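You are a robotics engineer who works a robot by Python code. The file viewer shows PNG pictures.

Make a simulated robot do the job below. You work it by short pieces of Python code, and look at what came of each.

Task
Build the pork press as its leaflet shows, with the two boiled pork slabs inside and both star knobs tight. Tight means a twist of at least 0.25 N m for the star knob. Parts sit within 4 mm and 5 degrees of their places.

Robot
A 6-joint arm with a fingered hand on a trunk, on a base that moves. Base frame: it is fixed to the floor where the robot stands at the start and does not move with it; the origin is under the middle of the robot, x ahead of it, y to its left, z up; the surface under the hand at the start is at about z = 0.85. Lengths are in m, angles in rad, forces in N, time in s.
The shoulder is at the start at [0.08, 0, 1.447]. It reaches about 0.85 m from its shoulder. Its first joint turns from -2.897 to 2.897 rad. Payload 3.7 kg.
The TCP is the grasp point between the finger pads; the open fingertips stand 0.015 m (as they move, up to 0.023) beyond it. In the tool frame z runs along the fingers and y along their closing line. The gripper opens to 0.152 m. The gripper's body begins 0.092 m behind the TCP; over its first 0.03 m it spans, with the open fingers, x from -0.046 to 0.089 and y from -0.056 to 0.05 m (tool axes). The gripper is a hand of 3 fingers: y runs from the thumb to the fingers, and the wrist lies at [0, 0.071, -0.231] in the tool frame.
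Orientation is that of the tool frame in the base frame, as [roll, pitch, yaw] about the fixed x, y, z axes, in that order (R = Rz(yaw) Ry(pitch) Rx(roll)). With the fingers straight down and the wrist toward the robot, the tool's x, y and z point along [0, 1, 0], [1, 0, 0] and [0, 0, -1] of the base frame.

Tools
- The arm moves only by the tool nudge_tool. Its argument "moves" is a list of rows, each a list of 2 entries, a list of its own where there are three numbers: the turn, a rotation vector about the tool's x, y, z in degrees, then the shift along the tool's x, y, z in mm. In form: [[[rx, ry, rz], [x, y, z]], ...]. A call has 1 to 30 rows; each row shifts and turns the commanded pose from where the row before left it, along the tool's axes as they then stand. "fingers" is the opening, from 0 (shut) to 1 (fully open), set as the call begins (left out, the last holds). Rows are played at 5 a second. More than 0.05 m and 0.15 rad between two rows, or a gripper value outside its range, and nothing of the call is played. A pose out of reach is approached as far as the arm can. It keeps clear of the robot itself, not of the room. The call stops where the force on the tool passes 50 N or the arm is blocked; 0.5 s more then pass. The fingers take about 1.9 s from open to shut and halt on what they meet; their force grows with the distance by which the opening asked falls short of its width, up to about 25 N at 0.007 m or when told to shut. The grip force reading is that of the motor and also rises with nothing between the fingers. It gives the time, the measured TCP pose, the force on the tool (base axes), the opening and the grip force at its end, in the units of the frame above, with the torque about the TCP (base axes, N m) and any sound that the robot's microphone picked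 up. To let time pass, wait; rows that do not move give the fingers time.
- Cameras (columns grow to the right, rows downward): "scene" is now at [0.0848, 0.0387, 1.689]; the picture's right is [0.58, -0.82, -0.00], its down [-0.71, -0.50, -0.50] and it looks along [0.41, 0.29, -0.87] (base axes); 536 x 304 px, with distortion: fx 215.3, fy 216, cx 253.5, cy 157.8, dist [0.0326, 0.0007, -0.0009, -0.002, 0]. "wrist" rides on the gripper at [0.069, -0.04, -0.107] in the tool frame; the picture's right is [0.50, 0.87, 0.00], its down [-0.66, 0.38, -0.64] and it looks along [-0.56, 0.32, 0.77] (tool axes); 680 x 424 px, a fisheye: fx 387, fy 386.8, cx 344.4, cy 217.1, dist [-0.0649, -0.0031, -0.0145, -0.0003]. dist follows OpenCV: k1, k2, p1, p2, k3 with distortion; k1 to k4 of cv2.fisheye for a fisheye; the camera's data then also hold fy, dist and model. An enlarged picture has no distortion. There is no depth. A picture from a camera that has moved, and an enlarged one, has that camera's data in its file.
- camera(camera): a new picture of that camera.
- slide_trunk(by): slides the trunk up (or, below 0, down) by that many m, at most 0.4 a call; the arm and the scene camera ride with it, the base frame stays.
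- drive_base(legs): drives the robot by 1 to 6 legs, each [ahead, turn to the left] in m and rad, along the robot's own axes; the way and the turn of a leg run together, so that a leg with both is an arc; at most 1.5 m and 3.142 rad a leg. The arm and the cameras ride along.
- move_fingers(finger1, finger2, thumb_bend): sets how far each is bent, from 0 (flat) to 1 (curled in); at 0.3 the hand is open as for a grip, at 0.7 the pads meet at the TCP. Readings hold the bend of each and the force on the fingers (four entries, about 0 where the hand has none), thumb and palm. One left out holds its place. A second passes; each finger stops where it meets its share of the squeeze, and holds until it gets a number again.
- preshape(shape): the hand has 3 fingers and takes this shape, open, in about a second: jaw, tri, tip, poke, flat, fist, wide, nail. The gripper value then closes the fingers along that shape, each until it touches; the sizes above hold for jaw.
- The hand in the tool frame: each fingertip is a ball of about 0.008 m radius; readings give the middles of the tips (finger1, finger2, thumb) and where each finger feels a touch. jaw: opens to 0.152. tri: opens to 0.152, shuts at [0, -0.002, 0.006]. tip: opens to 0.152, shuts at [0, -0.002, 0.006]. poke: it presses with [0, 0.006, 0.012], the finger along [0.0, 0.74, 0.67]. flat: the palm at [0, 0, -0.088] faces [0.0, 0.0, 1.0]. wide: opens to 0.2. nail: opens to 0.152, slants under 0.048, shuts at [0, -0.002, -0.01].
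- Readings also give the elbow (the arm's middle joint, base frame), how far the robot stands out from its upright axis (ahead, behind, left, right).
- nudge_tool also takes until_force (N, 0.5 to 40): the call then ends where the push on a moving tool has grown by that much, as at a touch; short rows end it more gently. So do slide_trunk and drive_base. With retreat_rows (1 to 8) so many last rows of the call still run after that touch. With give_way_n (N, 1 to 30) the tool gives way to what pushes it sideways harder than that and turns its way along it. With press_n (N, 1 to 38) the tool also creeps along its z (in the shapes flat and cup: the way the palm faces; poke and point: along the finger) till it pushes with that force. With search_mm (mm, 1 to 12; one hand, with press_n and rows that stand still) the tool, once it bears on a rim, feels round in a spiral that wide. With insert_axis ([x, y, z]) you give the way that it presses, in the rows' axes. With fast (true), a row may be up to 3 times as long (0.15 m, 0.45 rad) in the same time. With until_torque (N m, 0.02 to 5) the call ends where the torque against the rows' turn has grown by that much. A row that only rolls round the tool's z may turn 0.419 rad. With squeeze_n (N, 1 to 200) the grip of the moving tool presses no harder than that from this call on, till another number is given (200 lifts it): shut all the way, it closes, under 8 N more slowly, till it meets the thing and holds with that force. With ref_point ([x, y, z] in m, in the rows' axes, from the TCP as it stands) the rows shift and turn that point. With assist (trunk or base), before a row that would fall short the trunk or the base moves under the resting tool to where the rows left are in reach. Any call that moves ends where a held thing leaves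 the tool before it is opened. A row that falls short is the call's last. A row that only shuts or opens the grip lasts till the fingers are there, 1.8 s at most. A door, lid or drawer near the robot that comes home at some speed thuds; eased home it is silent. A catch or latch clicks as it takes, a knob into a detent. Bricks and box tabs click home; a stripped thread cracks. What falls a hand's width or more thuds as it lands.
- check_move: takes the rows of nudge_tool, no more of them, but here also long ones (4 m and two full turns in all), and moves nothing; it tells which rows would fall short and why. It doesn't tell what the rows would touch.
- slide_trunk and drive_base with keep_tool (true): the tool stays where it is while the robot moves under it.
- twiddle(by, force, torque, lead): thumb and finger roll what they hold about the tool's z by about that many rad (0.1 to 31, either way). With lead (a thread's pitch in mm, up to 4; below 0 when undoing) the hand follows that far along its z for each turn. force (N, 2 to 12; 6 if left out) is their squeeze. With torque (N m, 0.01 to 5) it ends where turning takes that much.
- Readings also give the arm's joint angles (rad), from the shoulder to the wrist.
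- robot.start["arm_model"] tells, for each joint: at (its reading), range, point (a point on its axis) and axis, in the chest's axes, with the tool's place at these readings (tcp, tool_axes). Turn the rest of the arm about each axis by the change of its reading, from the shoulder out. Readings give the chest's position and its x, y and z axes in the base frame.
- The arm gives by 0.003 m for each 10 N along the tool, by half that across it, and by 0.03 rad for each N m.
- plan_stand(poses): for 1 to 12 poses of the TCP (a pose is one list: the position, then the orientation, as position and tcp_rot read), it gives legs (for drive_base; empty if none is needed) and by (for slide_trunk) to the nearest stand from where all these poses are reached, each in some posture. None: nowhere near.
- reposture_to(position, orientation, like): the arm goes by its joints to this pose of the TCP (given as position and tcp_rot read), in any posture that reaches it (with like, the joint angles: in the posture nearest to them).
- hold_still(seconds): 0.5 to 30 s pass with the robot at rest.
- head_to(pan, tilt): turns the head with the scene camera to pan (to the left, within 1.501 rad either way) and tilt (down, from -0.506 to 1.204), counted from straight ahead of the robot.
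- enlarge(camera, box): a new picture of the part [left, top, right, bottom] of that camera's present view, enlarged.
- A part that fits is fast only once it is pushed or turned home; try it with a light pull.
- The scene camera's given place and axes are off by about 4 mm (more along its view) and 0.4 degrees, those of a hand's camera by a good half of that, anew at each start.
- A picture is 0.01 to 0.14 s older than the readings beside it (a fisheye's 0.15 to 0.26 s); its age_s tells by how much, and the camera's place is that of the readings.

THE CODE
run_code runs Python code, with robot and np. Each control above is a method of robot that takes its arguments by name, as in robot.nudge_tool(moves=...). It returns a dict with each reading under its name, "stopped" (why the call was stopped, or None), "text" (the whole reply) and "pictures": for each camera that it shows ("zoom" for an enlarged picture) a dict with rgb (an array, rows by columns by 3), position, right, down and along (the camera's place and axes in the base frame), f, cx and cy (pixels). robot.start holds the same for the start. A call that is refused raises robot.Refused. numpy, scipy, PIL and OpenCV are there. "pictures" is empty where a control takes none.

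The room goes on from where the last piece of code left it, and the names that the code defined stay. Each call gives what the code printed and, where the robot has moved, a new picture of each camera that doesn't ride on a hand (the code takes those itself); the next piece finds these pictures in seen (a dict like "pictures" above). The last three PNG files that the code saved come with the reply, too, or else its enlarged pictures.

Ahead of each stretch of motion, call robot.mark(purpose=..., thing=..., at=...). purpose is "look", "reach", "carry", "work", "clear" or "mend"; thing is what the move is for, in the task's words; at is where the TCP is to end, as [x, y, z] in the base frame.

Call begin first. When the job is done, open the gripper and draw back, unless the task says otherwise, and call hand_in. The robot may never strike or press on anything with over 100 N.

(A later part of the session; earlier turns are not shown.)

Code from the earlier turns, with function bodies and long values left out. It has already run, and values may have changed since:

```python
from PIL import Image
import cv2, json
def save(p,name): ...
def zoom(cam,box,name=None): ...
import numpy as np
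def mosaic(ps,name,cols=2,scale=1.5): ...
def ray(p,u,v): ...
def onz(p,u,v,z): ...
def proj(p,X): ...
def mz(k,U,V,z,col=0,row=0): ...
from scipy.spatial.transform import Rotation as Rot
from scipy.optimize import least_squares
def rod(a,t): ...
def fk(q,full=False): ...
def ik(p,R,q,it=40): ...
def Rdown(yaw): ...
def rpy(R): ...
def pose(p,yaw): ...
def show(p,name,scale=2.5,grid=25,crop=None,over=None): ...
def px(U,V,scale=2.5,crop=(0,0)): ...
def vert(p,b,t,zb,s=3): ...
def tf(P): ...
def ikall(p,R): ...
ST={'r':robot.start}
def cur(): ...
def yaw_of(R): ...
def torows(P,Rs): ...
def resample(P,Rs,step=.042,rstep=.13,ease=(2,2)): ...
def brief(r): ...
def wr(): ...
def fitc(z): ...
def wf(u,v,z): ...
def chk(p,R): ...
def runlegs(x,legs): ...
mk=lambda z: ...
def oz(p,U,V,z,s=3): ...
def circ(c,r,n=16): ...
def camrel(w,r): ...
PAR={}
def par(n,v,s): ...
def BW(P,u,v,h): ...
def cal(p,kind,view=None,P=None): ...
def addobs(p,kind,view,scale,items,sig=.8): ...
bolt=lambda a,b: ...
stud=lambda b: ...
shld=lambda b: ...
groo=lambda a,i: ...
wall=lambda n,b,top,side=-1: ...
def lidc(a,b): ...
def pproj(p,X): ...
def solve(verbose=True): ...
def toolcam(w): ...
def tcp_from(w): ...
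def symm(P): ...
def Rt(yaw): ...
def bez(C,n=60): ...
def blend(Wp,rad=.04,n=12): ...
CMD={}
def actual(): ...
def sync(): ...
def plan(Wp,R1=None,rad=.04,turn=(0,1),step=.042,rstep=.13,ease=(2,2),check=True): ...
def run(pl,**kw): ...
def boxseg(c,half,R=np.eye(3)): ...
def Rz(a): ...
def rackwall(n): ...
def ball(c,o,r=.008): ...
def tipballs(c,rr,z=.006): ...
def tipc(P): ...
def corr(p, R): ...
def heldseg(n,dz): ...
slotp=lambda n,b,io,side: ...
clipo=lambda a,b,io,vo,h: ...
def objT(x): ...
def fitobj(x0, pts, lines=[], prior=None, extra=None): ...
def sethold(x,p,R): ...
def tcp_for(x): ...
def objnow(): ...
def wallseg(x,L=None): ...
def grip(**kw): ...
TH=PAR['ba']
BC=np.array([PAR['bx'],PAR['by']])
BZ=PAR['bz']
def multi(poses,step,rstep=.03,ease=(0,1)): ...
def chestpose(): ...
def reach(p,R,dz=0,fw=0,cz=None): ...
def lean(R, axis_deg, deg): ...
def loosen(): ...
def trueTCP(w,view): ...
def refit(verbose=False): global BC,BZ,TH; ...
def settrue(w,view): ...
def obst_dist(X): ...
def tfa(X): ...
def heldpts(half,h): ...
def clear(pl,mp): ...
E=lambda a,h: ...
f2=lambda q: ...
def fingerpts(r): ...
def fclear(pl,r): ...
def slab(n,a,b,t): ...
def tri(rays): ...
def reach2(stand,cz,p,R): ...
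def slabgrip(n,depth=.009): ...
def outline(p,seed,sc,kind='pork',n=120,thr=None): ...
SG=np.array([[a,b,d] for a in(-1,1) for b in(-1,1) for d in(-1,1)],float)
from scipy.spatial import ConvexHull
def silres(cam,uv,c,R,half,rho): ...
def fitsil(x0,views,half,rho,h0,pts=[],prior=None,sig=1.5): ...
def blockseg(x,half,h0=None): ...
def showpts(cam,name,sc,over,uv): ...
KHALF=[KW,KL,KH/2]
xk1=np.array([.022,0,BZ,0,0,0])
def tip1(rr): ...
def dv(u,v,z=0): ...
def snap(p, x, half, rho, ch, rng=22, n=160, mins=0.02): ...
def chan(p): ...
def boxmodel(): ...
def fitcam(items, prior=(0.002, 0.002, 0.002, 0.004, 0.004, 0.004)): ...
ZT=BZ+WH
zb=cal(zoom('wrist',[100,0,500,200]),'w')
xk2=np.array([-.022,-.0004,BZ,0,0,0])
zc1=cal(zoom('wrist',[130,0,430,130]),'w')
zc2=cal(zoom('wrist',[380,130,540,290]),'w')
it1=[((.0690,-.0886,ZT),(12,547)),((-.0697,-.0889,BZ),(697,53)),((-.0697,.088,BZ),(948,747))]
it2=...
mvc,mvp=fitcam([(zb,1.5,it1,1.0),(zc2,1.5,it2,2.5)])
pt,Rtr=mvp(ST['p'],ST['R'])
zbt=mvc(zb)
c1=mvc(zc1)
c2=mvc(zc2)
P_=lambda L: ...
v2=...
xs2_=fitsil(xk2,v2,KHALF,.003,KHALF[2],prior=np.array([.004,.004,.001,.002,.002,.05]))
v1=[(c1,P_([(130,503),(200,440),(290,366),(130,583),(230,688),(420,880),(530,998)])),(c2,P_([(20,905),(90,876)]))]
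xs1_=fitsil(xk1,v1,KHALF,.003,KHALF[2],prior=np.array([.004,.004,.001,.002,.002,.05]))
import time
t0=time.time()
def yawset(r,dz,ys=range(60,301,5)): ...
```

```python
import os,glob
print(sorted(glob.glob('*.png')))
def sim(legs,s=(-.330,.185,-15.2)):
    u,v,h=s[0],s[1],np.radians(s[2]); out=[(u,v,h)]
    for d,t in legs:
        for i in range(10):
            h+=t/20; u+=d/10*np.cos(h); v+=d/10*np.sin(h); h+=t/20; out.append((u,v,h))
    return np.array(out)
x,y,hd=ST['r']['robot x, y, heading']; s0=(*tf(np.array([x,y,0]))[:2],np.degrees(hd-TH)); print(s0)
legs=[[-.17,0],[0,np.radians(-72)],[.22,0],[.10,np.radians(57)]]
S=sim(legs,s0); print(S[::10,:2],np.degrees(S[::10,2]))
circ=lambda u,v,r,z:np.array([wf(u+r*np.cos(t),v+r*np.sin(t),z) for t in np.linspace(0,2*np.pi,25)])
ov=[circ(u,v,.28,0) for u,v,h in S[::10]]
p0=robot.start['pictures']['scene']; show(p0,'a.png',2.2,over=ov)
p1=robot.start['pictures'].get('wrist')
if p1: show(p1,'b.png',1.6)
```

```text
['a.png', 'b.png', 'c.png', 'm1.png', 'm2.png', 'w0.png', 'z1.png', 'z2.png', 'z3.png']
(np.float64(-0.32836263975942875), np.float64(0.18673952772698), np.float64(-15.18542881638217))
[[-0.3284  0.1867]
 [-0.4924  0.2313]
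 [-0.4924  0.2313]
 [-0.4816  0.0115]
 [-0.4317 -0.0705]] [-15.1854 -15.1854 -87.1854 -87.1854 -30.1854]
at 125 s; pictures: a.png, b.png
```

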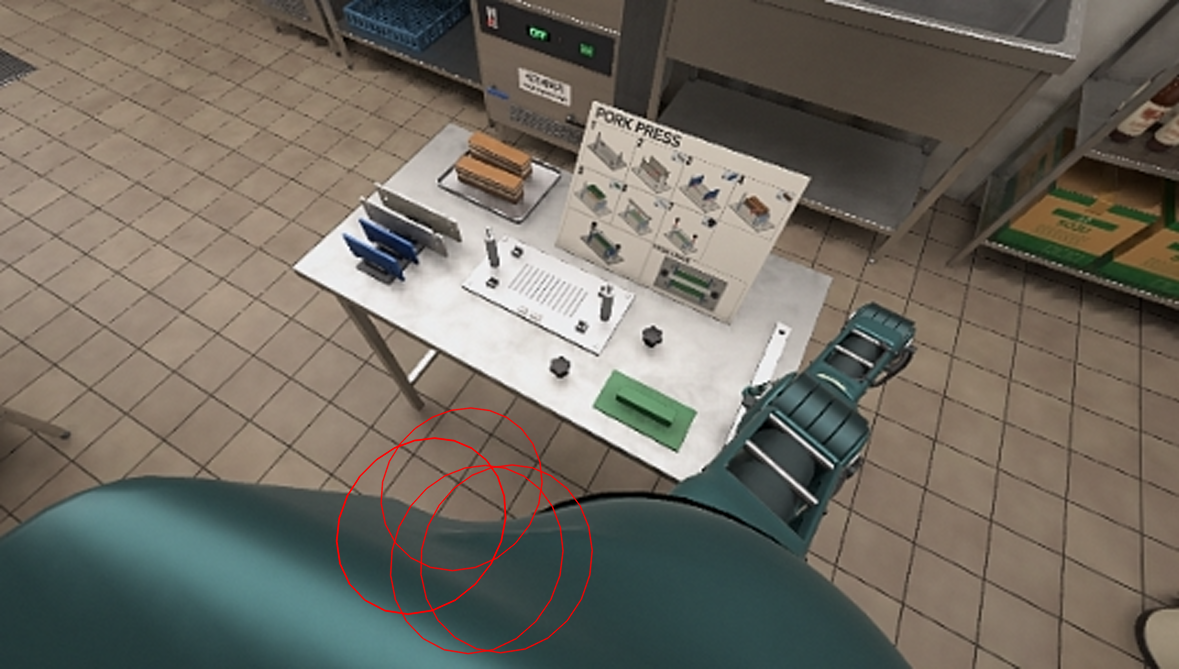

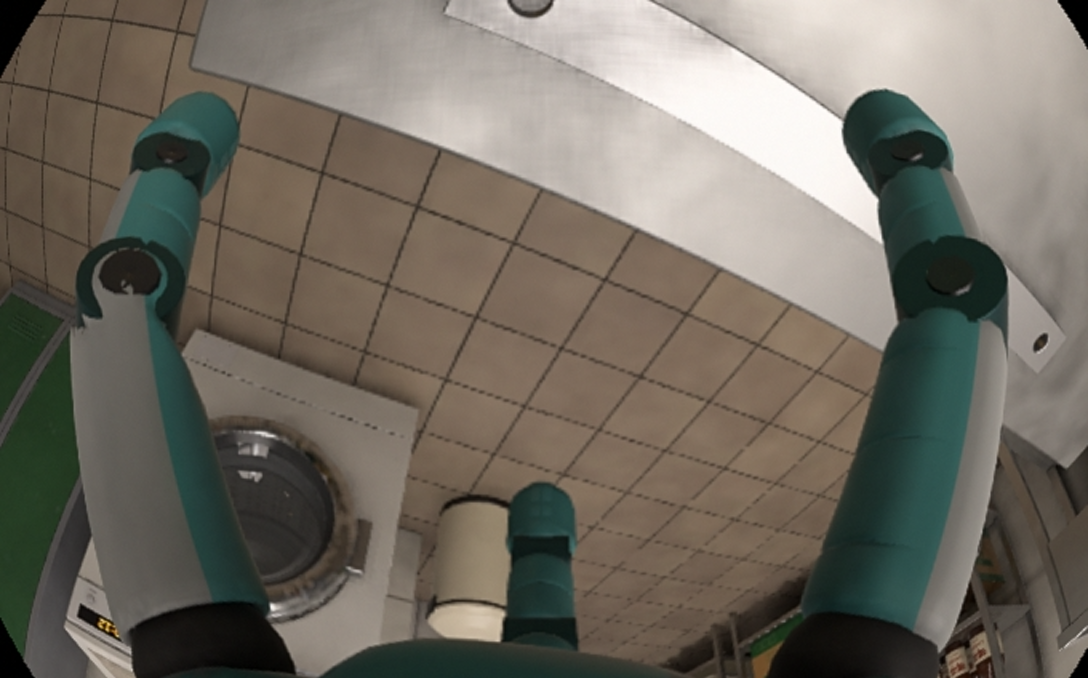

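```python
legs=[[-.185,0],[0,float(np.radians(-72))],[.208,0],[.118,float(np.radians(57))]]
S=sim(legs,s0); u,v,h=S[-1]; print(S[-1],np.degrees(h),'shoulder',u+.08*np.cos(h),v+.08*np.sin(h))
lidg=np.array([PAR['lu']+.0068,PAR['lv']])
rel=Rz(-h)[:2,:2]@(lidg-[u,v]); now=np.array(s0[:2])+Rz(np.radians(s0[2]))[:2,:2]@rel
yawnow=120-np.degrees(h)+s0[2]; print(now,yawnow)
sync()
pl=plan([CMD['p']+[0,0,.03],wf(now[0],now[1],1.005)],Rt(yawnow),rad=.025,turn=(.25,1),step=.03)
print(fclear(pl,.052))
```

```text
[-0.4378 -0.0693 -0.5268] -30.185428816382185 shoulder -0.3686820080215377 -0.10951835737524983
[0.0227 0.0476] 135.0
6 rows: every row is in reach
[0.064 0.066 0.069 0.061 0.051 0.046 0.045]
at 125 s; pictures: scene
```

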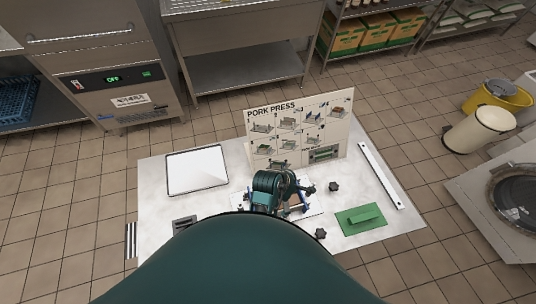

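```python
robot.mark(purpose='clear',thing='second pork slab',at=[float(x) for x in pl['P'][-1]])
r=run(pl,fingers=0.5)
wbox=cal(zoom('wrist',[100,0,500,200]),'w')
robot.mark(purpose='reach',thing='lid',at=[float(x) for x in wf(lidg[0],lidg[1],.88)])
r=brief(robot.drive_base(legs=legs)); print(r['robot x, y, heading'])
x,y,hd=r['robot x, y, heading']; print(tf(np.array([x,y,0]))[:2],np.degrees(hd-TH))
sync(); ST['p'],ST['R'],ST['w']=actual(); print(tf(CMD['p']),yaw_of(CMD['R'])-np.degrees(TH))
s=robot.camera(camera='scene')['pictures']['scene']; show(cal(s,'s'),'c.png',2.5,over=boxmodel())
show(cal(ST['w'],'w'),'a.png',1.6)
```

```text
t 127.1 stop: None | p [0.5972 0.4522 1.0061] yaw 139.8 zax [ 0.0007 -0.0032 -1.    ] | F [0.3, -0.1, 0.1] T [0.03, -0.01, -0.01] gap 0.0763 grip 0.1
   q [0.017, -0.082, 0.0, 2.316, -0.318, -1.595, -2.752] chest [0.2347, 0.5597, 1.4456] ff [0.0, 0.0, 0.0, 0.1, 0.0, 0.0]
    joints allow a turn about the tool's z of: [0.873, -0.175]
   true uvz [0.0216 0.0485 1.0048] yaw 134.96 | minus cmd mm [-1.0806  0.891  -0.1923] deg [-0.01 -0.07 -0.04]
t 135.6 stop: None | p [0.4695 0.0976 1.0054] yaw 125.2 zax [-0.0042 -0.001  -1.    ] | F [-0.8, -0.5, -0.3] T [-0.03, -0.03, -0.02] gap 0.0763 grip 0.2
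   q [0.021, -0.079, 0.0, 2.314, -0.316, -1.602, -2.756] chest [0.1439, 0.2935, 1.4448] ff [0.0, 0.0, 0.0, 0.0, 0.0, 0.0]
[0.1438, 0.2948, -0.436]
[-0.4431 -0.0711] -29.795852592218164
[-0.1345 -0.2926  1.0054] 120.4067928052241
at 136 s; pictures: scene, c.png, a.png
```

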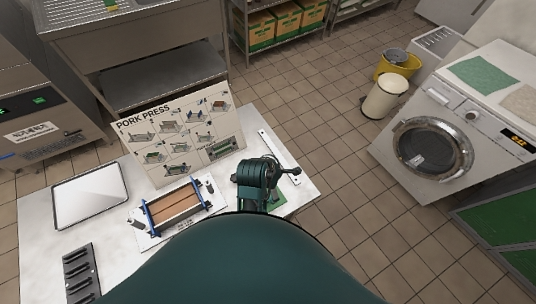

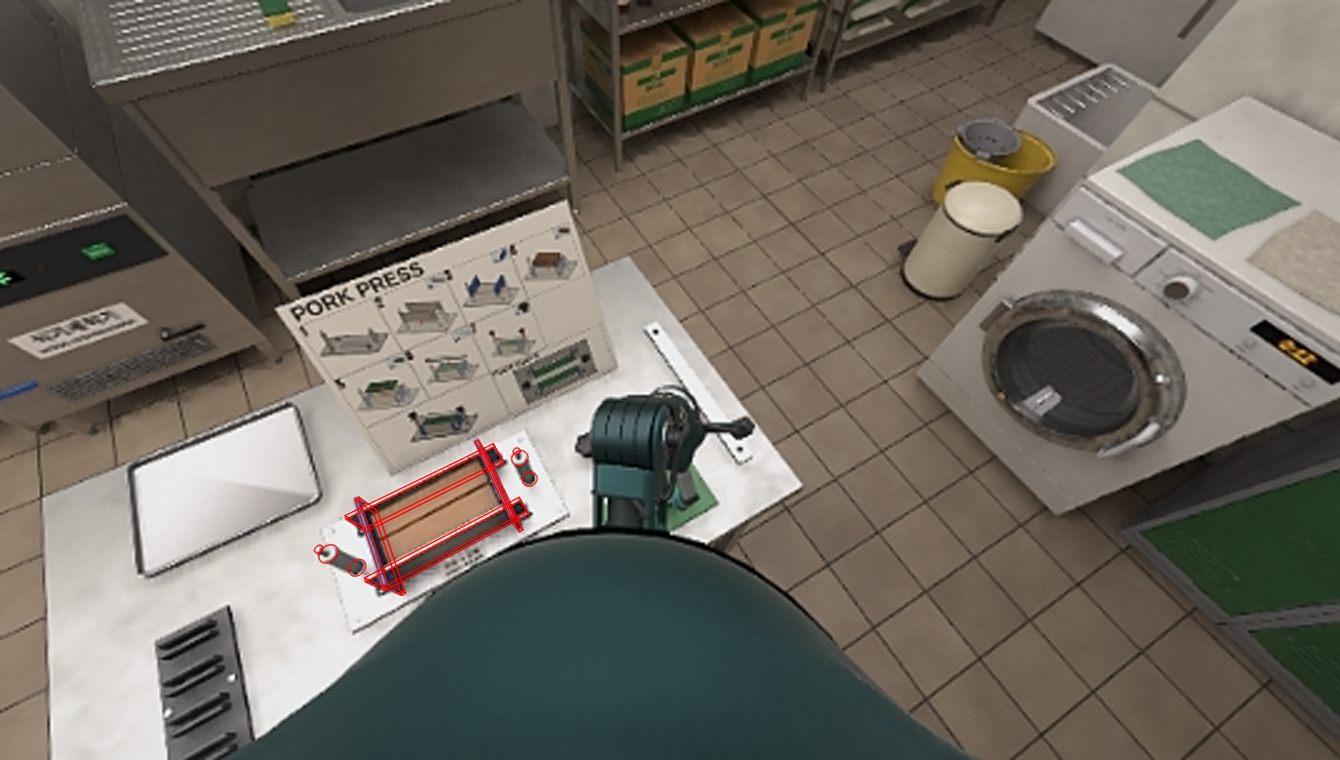

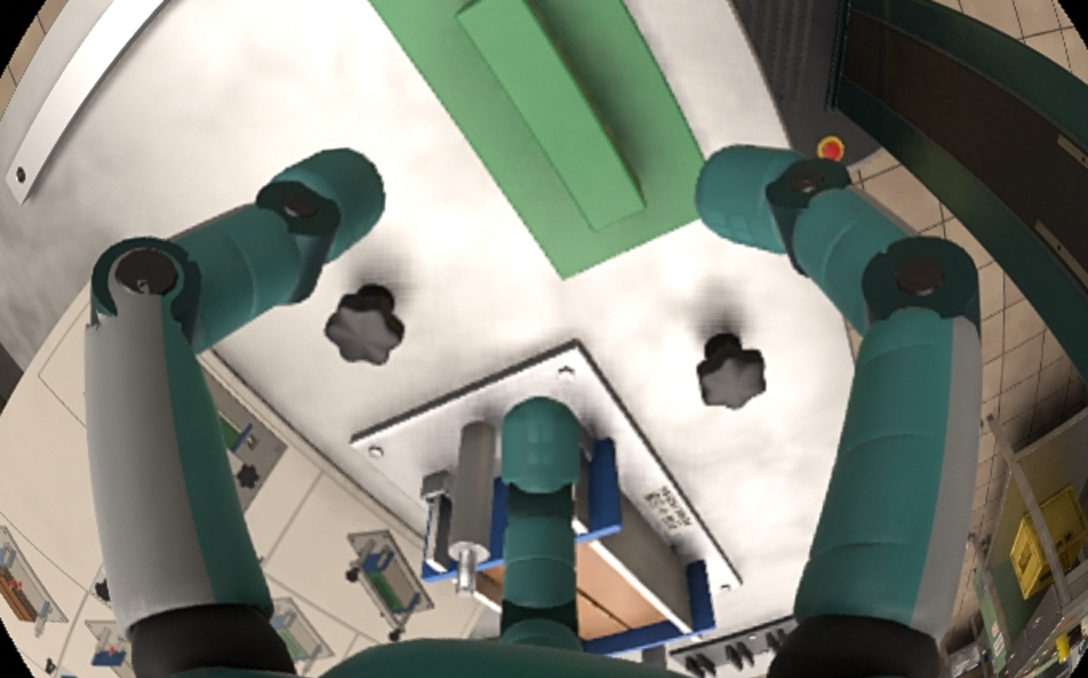

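```python
zs7=zoom('scene',[120,168,235,255])
show(cal(zs7,'s'),'a.png',2,over=blockseg(xk1,KHALF)+blockseg(xk2,KHALF))
zl=zoom('scene',[130,128,245,182]); show(zl,'b.png',2.2)
wl1=zoom('wrist',[200,0,500,180]); show(wl1,'c.png',1.5)
```

```text
at 136 s; pictures: a.png, b.png, c.png
```

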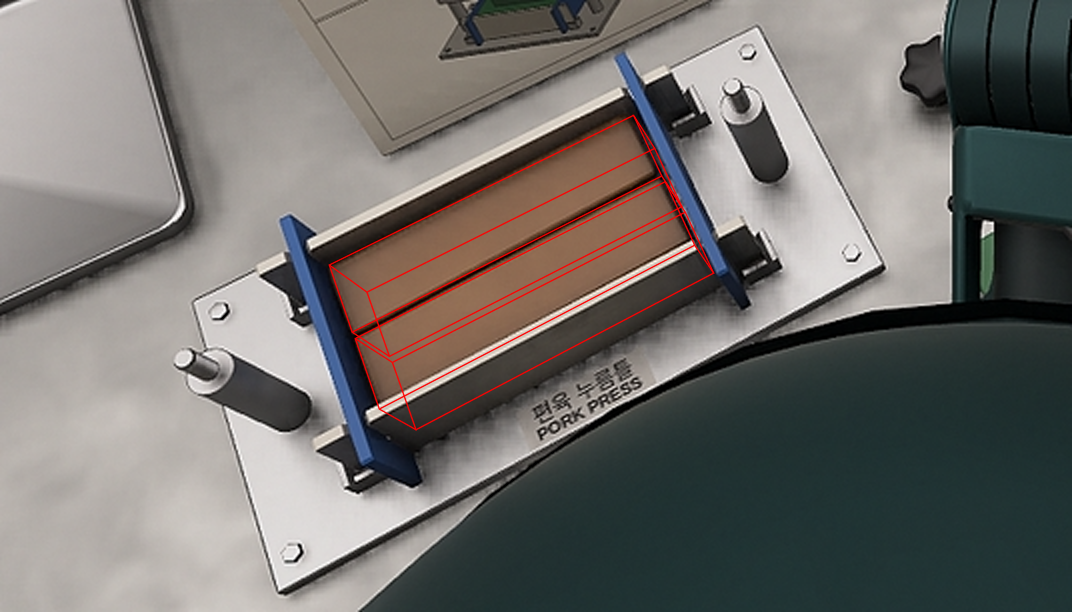

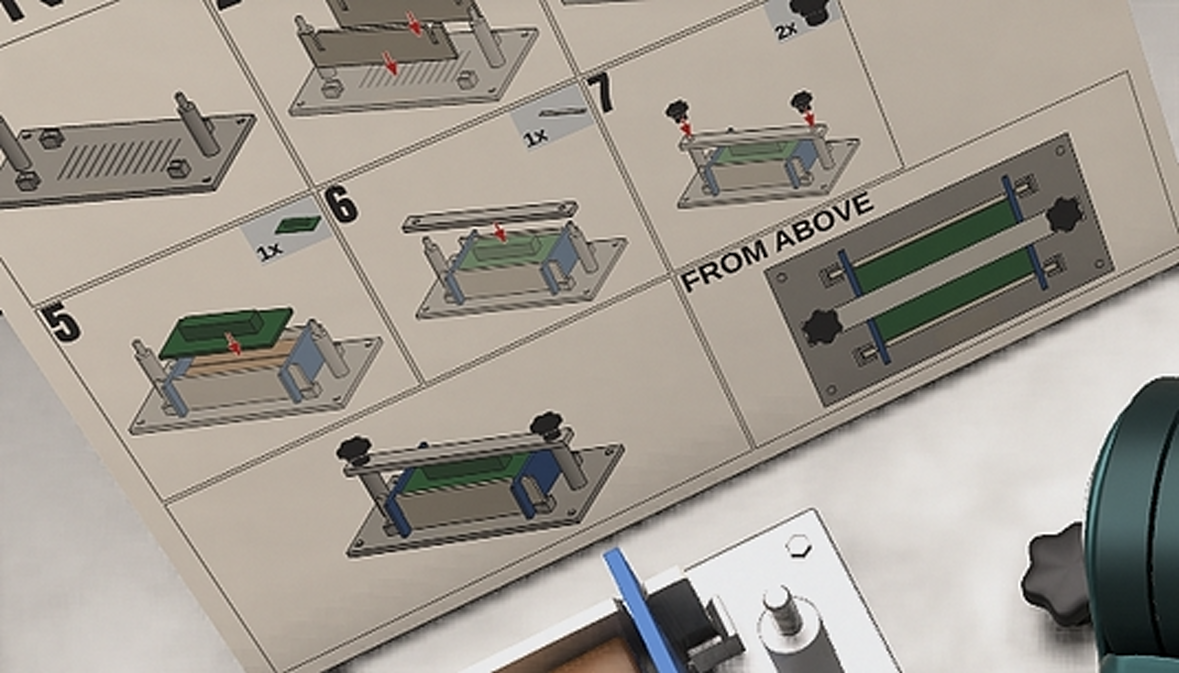

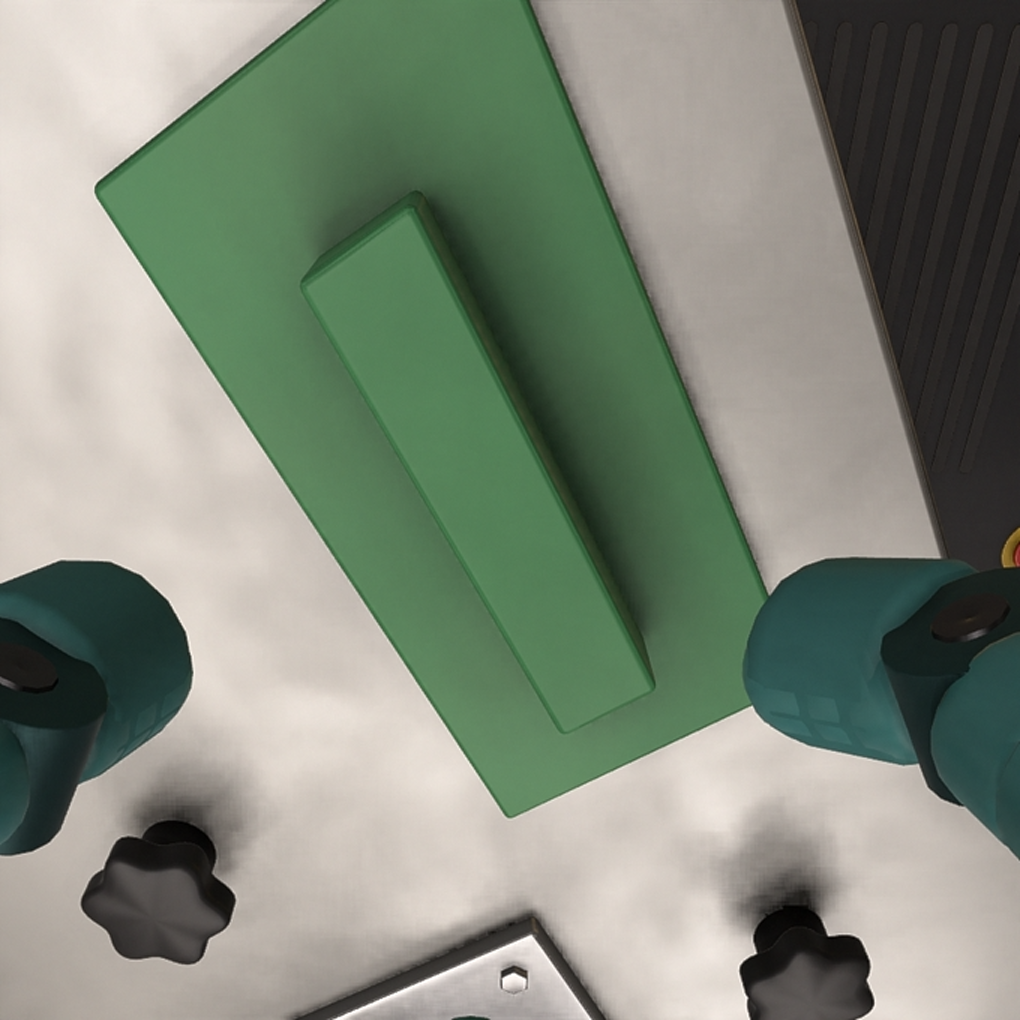

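```python
wk=zoom('wrist',[180,150,500,400]); show(wk,'a.png',1.6)
wl2=zoom('wrist',[130,0,450,60]); show(wl2,'b.png',1.5)
zbar7=zoom('scene',[235,122,325,192]); show(zbar7,'c.png',2)
```

```text
at 136 s; pictures: a.png, b.png, c.png
```

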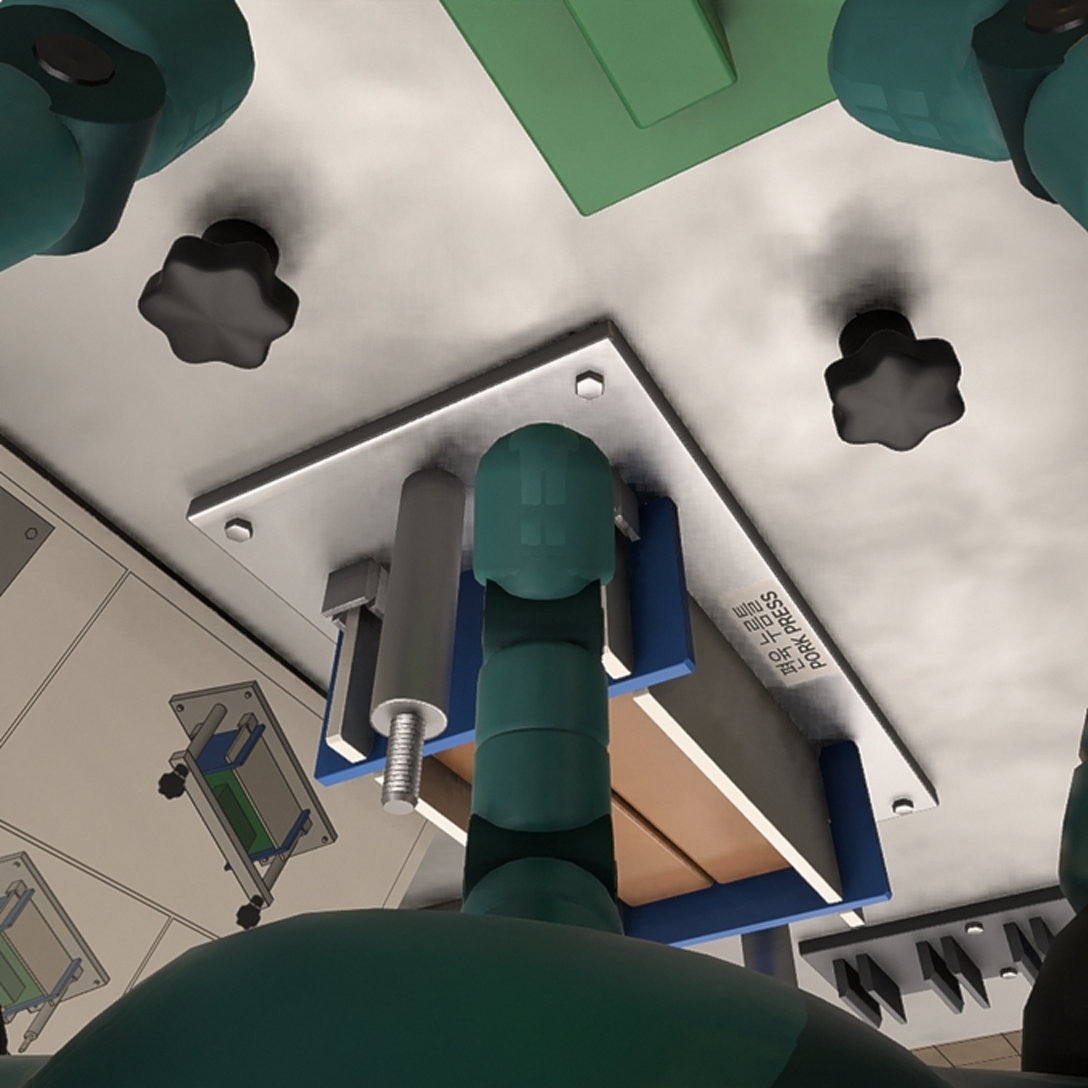

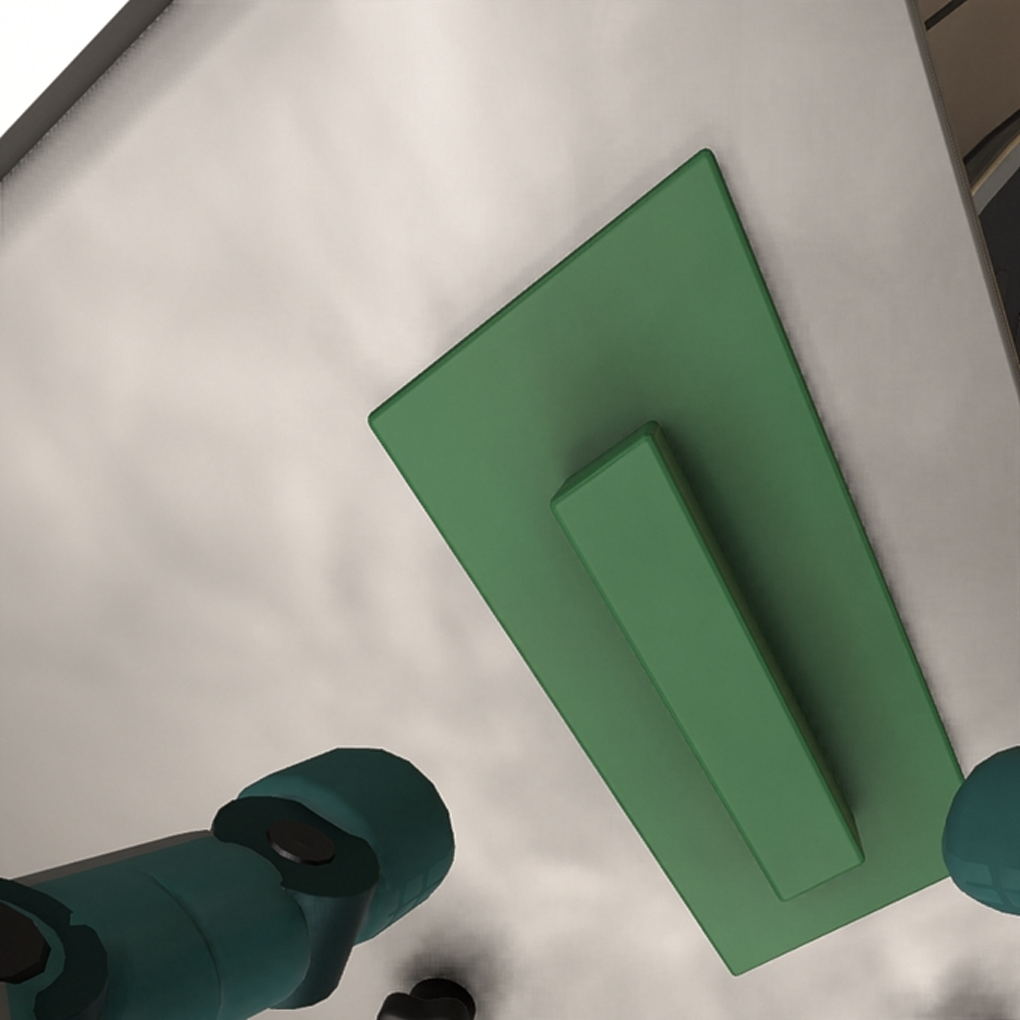

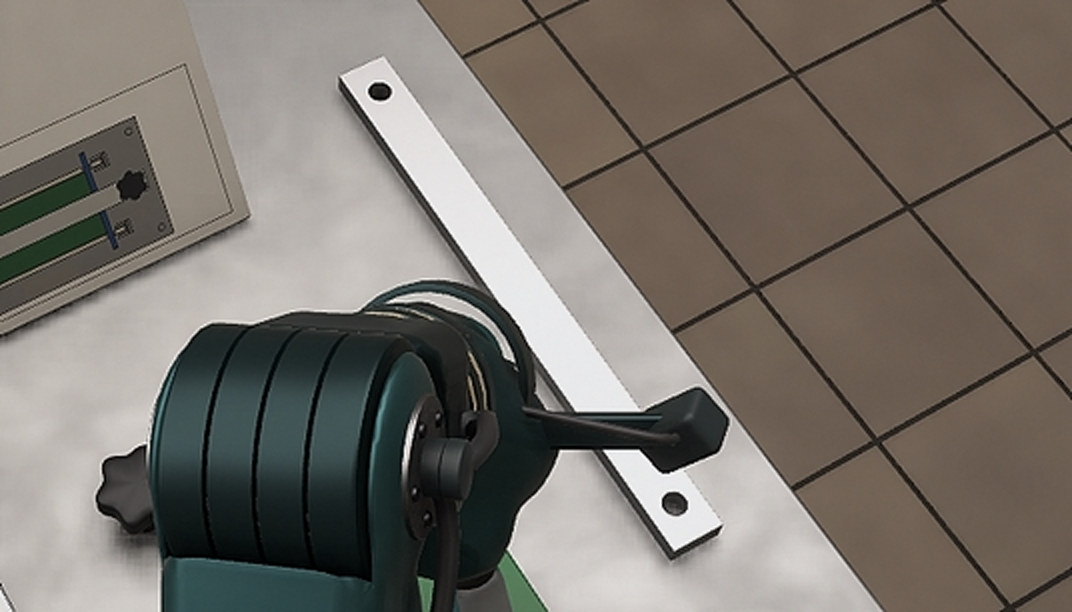

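```python
addobs(zs7,'s','v7',2,[(bolt(1,1),(219,311)),(bolt(-1,1),(292,552)),(bolt(1,-1),(748,51)),(bolt(-1,-1),(852,252)),(stud(1),(185,358)),(stud(-1),(733,87))])
addobs(wk,'w','w30',1.6,[(bolt(1,-1),(238,531)),(bolt(-1,-1),(590,387)),(bolt(-1,1),(903,808)),(stud(-1),(399,806)),(shld(-1),(408,719))])
refit(); print(TH,BC,BZ)
settrue(ST['w'],'w30')
L1=cal(wl1,'w','w30'); L2=cal(wl2,'w','w30'); K=cal(wk,'w','w30')
for q in [(370,421),(709,151),(736,975)]: print('plate',tf(onz(L2,*px(*q,1.5),.857)))
for q in [(303,286),(416,207),(655,689),(564,735)]: print('handle',tf(onz(L1,*px(*q,1.5),.879)),tf(onz(L1,*px(*q,1.5),.883)))
print('knob',tf(onz(K,*px(219,308,1.6),.885)),tf(onz(K,*px(897,398,1.6),.885)))
B7=cal(zbar7,'s','v7')
for q in [(380,91),(675,503),(338,77),(383,56),(722,525),(674,553)]: print('bar',tf(onz(B7,*px(*q,2),.861)))
```

```text
0.08359381627550588 [0.5792 0.403 ] 0.8600291378253923
true [-0.1344 -0.2935  1.0041] yaw 120.50 true-read mm [-0.2121 -0.6415 -1.2636] true-cmd [-0.2121 -0.6415 -1.2636] [0.02 0.07 0.07]
plate [-0.0975 -0.3801  0.857 ]
plate [-0.1855 -0.3802  0.857 ]
plate [-0.0977 -0.2082  0.857 ]
handle [-0.1282 -0.3479  0.879 ] [-0.129  -0.3481  0.883 ]
handle [-0.1537 -0.3479  0.879 ] [-0.154  -0.3481  0.883 ]
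handle [-0.153  -0.2367  0.879 ] [-0.1534 -0.2389  0.883 ]
handle [-0.128  -0.2364  0.879 ] [-0.1288 -0.2385  0.883 ]
knob [-0.0072 -0.2472  0.885 ] [-0.1539 -0.1261  0.885 ]
bar [ 0.1482 -0.4644  0.861 ]
bar [-0.1268 -0.4622  0.861 ]
bar [ 0.1673 -0.4495  0.861 ]
bar [ 0.1674 -0.4777  0.861 ]
bar [-0.147  -0.4749  0.861 ]
bar [-0.1474 -0.4471  0.861 ]
at 136 s; pictures: none, as the robot has not moved
```

```python
pg,Rg=corr(wf(-.1347,-.2942,.880),Rt(120))
robot.mark(purpose='reach',thing='lid',at=[float(x) for x in pg])
pl=plan([pg],Rg,step=.032,ease=(1,3))
r=run(pl)
l1=cal(zoom('wrist',[100,0,500,200]),'w'); l2=cal(zoom('wrist',[200,60,560,360]),'w')
def lidseg(x,hh=.025,t=.008):
    c,R=objT(np.array(x,float)); return boxseg(c+R@[0,0,t/2],[.044,.086,t/2],R)+boxseg(c+R@[0,0,t+hh/2],[.0125,.055,hh/2],R)
xl=np.array([-.1415,-.2942,.851,0,0,0])
show(l1,'a.png',1.5,over=lidseg(xl)); show(l2,'b.png',1.5,over=lidseg(xl))
```

```text
6 rows: every row is in reach
t 137.2 stop: None | p [0.4704 0.0982 0.8816] yaw 124.8 zax [-0.0012 -0.0001 -1.    ] | F [-1.2, -0.8, 0.2] T [0.0, -0.01, 0.01] gap 0.0762 grip 0.1
   q [0.021, -0.187, 0.0, 1.918, -0.356, -1.126, -2.58] chest [0.1465, 0.2934, 1.4462] ff [0.0, 0.0, 0.0, 0.1, 0.0, 0.0]
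    joints allow a turn about the tool's z of: [1.396, -0.175]
   true uvz [-0.1351 -0.2929  0.8792] yaw 120.04 | minus cmd mm [-0.5697  0.6941 -2.0432] deg [-0.06  0.04  0.1 ]
at 137 s; pictures: scene, a.png, b.png
```

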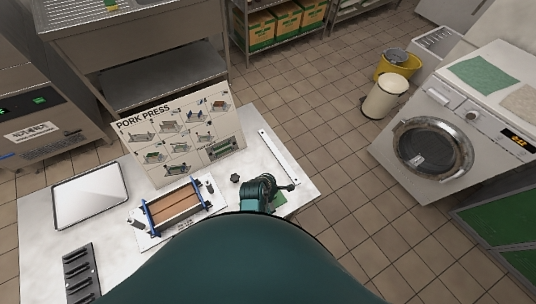

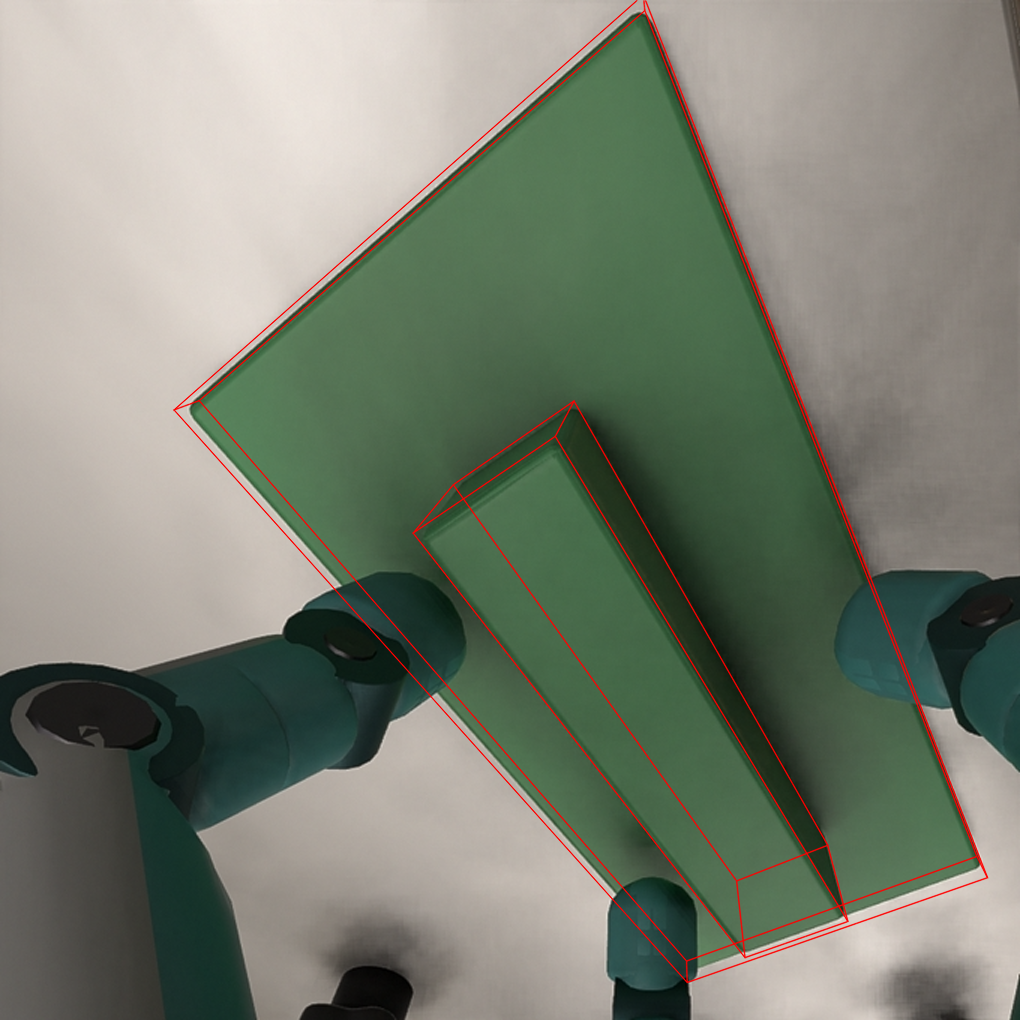

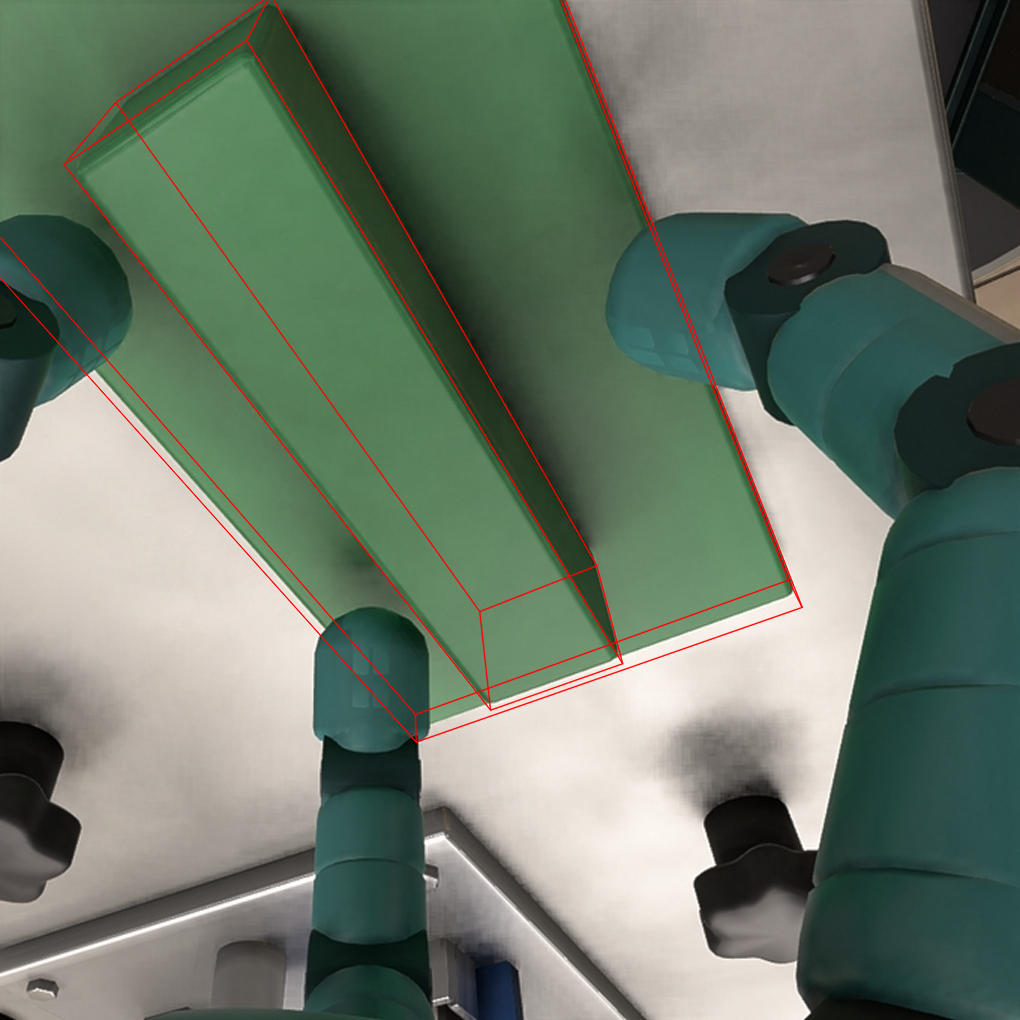

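```python
def gch(p):
    im=cv2.GaussianBlur(np.asarray(p['rgb']).astype(np.float32),(0,0),.7); S=im.sum(2)+1
    return im,(im[...,1]-im[...,0])/S
def gsnap(p,x,half,rng=14,n=160,mins=.03):
    c,R=objT(np.array(x,float)); V=c+R@[0,0,half[2]]+(SG*np.array(half))@R.T
    q=pproj(p,V); h=q[ConvexHull(q).vertices]; cen=h.mean(0); out=[]
    L=np.linalg.norm(np.roll(h,-1,0)-h,axis=1)
    from scipy.ndimage import map_coordinates, gaussian_filter1d
    im,ch=gch(p); G=im[...,1]-np.maximum(im[...,0],im[...,2]*1.0)
    for a,b,l in zip(h,np.roll(h,-1,0),L):
        e=(b-a)/l; nn=np.array([e[1],-e[0]]); nn*=np.sign(nn@(a-cen))
        for t in np.arange(8,l-8,L.sum()/n):
            s=np.arange(-rng,rng,.25); P=a+e*t+s[:,None]*nn
            if P.min()<2 or P[:,0].max()>im.shape[1]-3 or P[:,1].max()>im.shape[0]-3: continue
            col=np.array([map_coordinates(im[...,k],P[:,::-1].T,order=1) for k in range(3)]).T
            if ((col[:,1]>col[:,0]*1.15)&(col[:,2]>col[:,0]*1.15)&(col[:,2]>col[:,1]*.88)).any(): continue
            g=map_coordinates(G,P[:,::-1].T,order=1)
            if g[:8].mean()<12 or g[-8:].mean()>5: continue
            v=gaussian_filter1d(col[:,0]+col[:,2],2); d=np.abs(v[8:]-v[:-8])
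            i0=np.where(g>g[:8].mean()*.4)[0].max(); lo,hi=max(0,i0-16),min(len(d),i0+10)
            if hi<=lo: continue
            i=lo+d[lo:hi].argmax()
            if d[i]>15: out.append(P[i+4])
    return np.array(out)
LH=np.array([.044,.086,.003])
views=[(c,gsnap(c,xl,LH)) for c in(L1,L2,l1,l2)]; print([len(v) for _,v in views])
def res(y):
    half=np.array([y[3],y[4],y[5]]); out=[]
    for k,(cam,uv) in enumerate(views):
        c,R=objT(np.array([y[0],y[1],.851,0,0,y[2]])); 
        if k>=2: c=c+y[6:9]; R=Rot.from_rotvec(y[9:12]).as_matrix()@R
        out.append(silres(cam,uv,c+[0,0,half[2]],R,half,.001))
    return np.concatenate(out+[y[6:9]/.001,y[9:12]/.002,[(y[5]-.003)/.002]])
s=least_squares(res,np.r_[-.1415,-.2942,0,LH,np.zeros(6)],x_scale=1e-3,loss='soft_l1'); y=s.x
np.set_printoptions(precision=5); print(y,np.sqrt((res(y)**2).mean()),y[4]/y[3]); np.set_printoptions(precision=4)
M=show(l1,'a.png',1.5)
for u,v in views[2][1]: cv2.circle(M,(int((u+.5)*1.5),int((v+.5)*1.5)),1,(255,0,0),-1)
Image.fromarray(M).save('a.png')
```

```text
[125, 146, 129, 55]
[-0.14076 -0.29331 -0.00019  0.04561  0.08837  0.001    0.00039  0.00108 -0.00084 -0.00045 -0.00113  0.00131] 0.1775058684175218 1.93773084728699
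at 137 s; pictures: a.png
```

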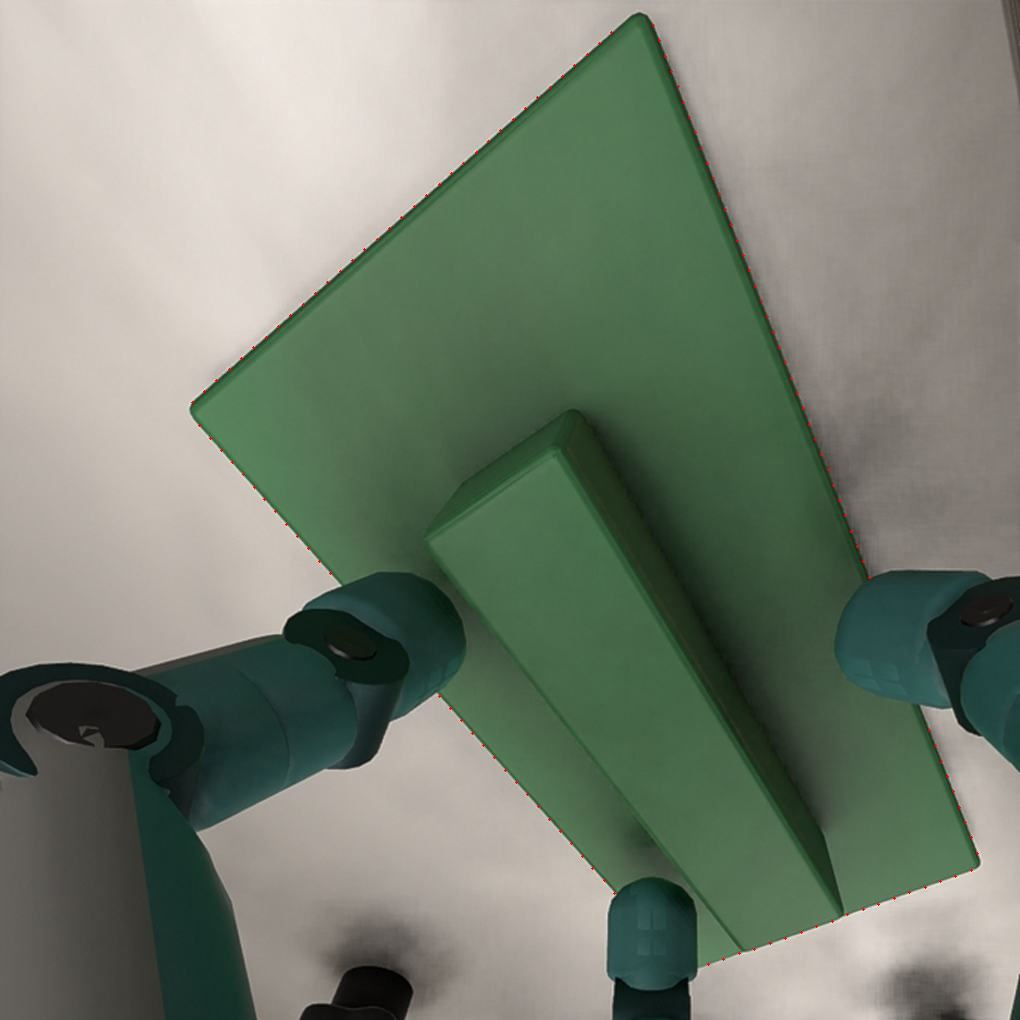

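```python
LH=np.array([.0448,.0868,.003])
xl=fitsil(np.array([-.1415,-.2932,.849,0,0,0]),views[2:],LH,.001,LH[2],prior=np.array([.004,.004,.004,.01,.01,.02]))
hp=[((1,-1),(424,541)),((-1,-1),(556,448)),((-1,1),(843,914)),((1,1),(745,951))]
def res(y):
    c,R=objT(xl); return (pproj(l1,np.array([c+R@[a*y[0],b*y[1],y[2]] for (a,b),_ in hp]))-np.array([px(*q,1.5) for _,q in hp])).ravel()
s=least_squares(res,[.0125,.055,.031],x_scale=1e-3); HH=s.x; print(HH,s.fun.round(1))
print('TCP rel lid bottom',tf(ST['p'])-xl[:3])
```

```text
pos [-0.1409 -0.2935  0.8485] +- [0.0001 0.0001 0.0001] rot deg [ 0.   -0.17  0.07] +- [0.14 0.23 0.06] rest [] rms 0.14 max 0.6
[0.012  0.054  0.0337] [-0.4 -1.1  1.   0.5 -0.8  1.1 -0.9 -0.2]
TCP rel lid bottom [0.0059 0.0006 0.0307]
at 137 s; pictures: none, as the robot has not moved
```

```python
r=grip(squeeze_n=15)
r=brief(robot.hold_still(seconds=0.5)); print(r['fingertips'],r['bend'])
ST['p'],ST['R'],ST['w']=actual()
l1=cal(zoom('wrist',[100,0,500,200]),'w')
show(l1,'a.png',1.3,over=lidseg(xl,.028,.006))
```

```text
t 139.5 stop: None | p [0.4703 0.0981 0.8818] yaw 124.8 zax [-0.0028 -0.0012 -1.    ] | F [0.5, -0.3, -0.2] T [0.03, 0.0, -0.01] gap 0.0312 grip 10.0
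   q [0.021, -0.187, 0.0, 1.92, -0.354, -1.126, -2.581] chest [0.1464, 0.2934, 1.4461] ff [8.5, 3.0, 0.0, 0.1, 5.8, 0.0]
    mean force: [0.25, -0.01, 0.09] | touch: [[0.0192, 0.0109, 0.0058], [-0.0143, 0.0153, 0.0042], [0.0052, -0.0165, 0.0058]] | joints allow a turn about the tool's z of: [1.396, -0.175]
[[0.0242, 0.0139, 0.0059], [-0.0204, 0.0109, 0.0036], [0.0, -0.0196, 0.0062]] [0.6, 0.63, 0.63]
[-0.1352 -0.293   0.8794] 120.08021723352385
t 140.0 stop: None | p [0.4705 0.0981 0.8819] yaw 124.8 zax [-0.0028 -0.0012 -1.    ] | F [0.2, 0.5, -0.2] T [0.05, 0.01, -0.02] gap 0.0298 grip 10.6
   q [0.021, -0.185, 0.0, 1.92, -0.354, -1.127, -2.581] chest [0.1466, 0.2933, 1.4462] ff [12.5, 4.7, 0.0, 0.0, 8.1, 0.0]
    mean force: [0.15, 0.03, 0.32] | touch: [[0.0205, 0.011, 0.0061], [-0.011, 0.0136, 0.0028], [0.0047, -0.014, 0.0044]]
[[0.0242, 0.0139, 0.0059], [-0.0175, 0.0102, 0.0038], [0.0, -0.017, 0.0046]] [0.59, 0.65, 0.64]
at 140 s; pictures: scene, a.png
```

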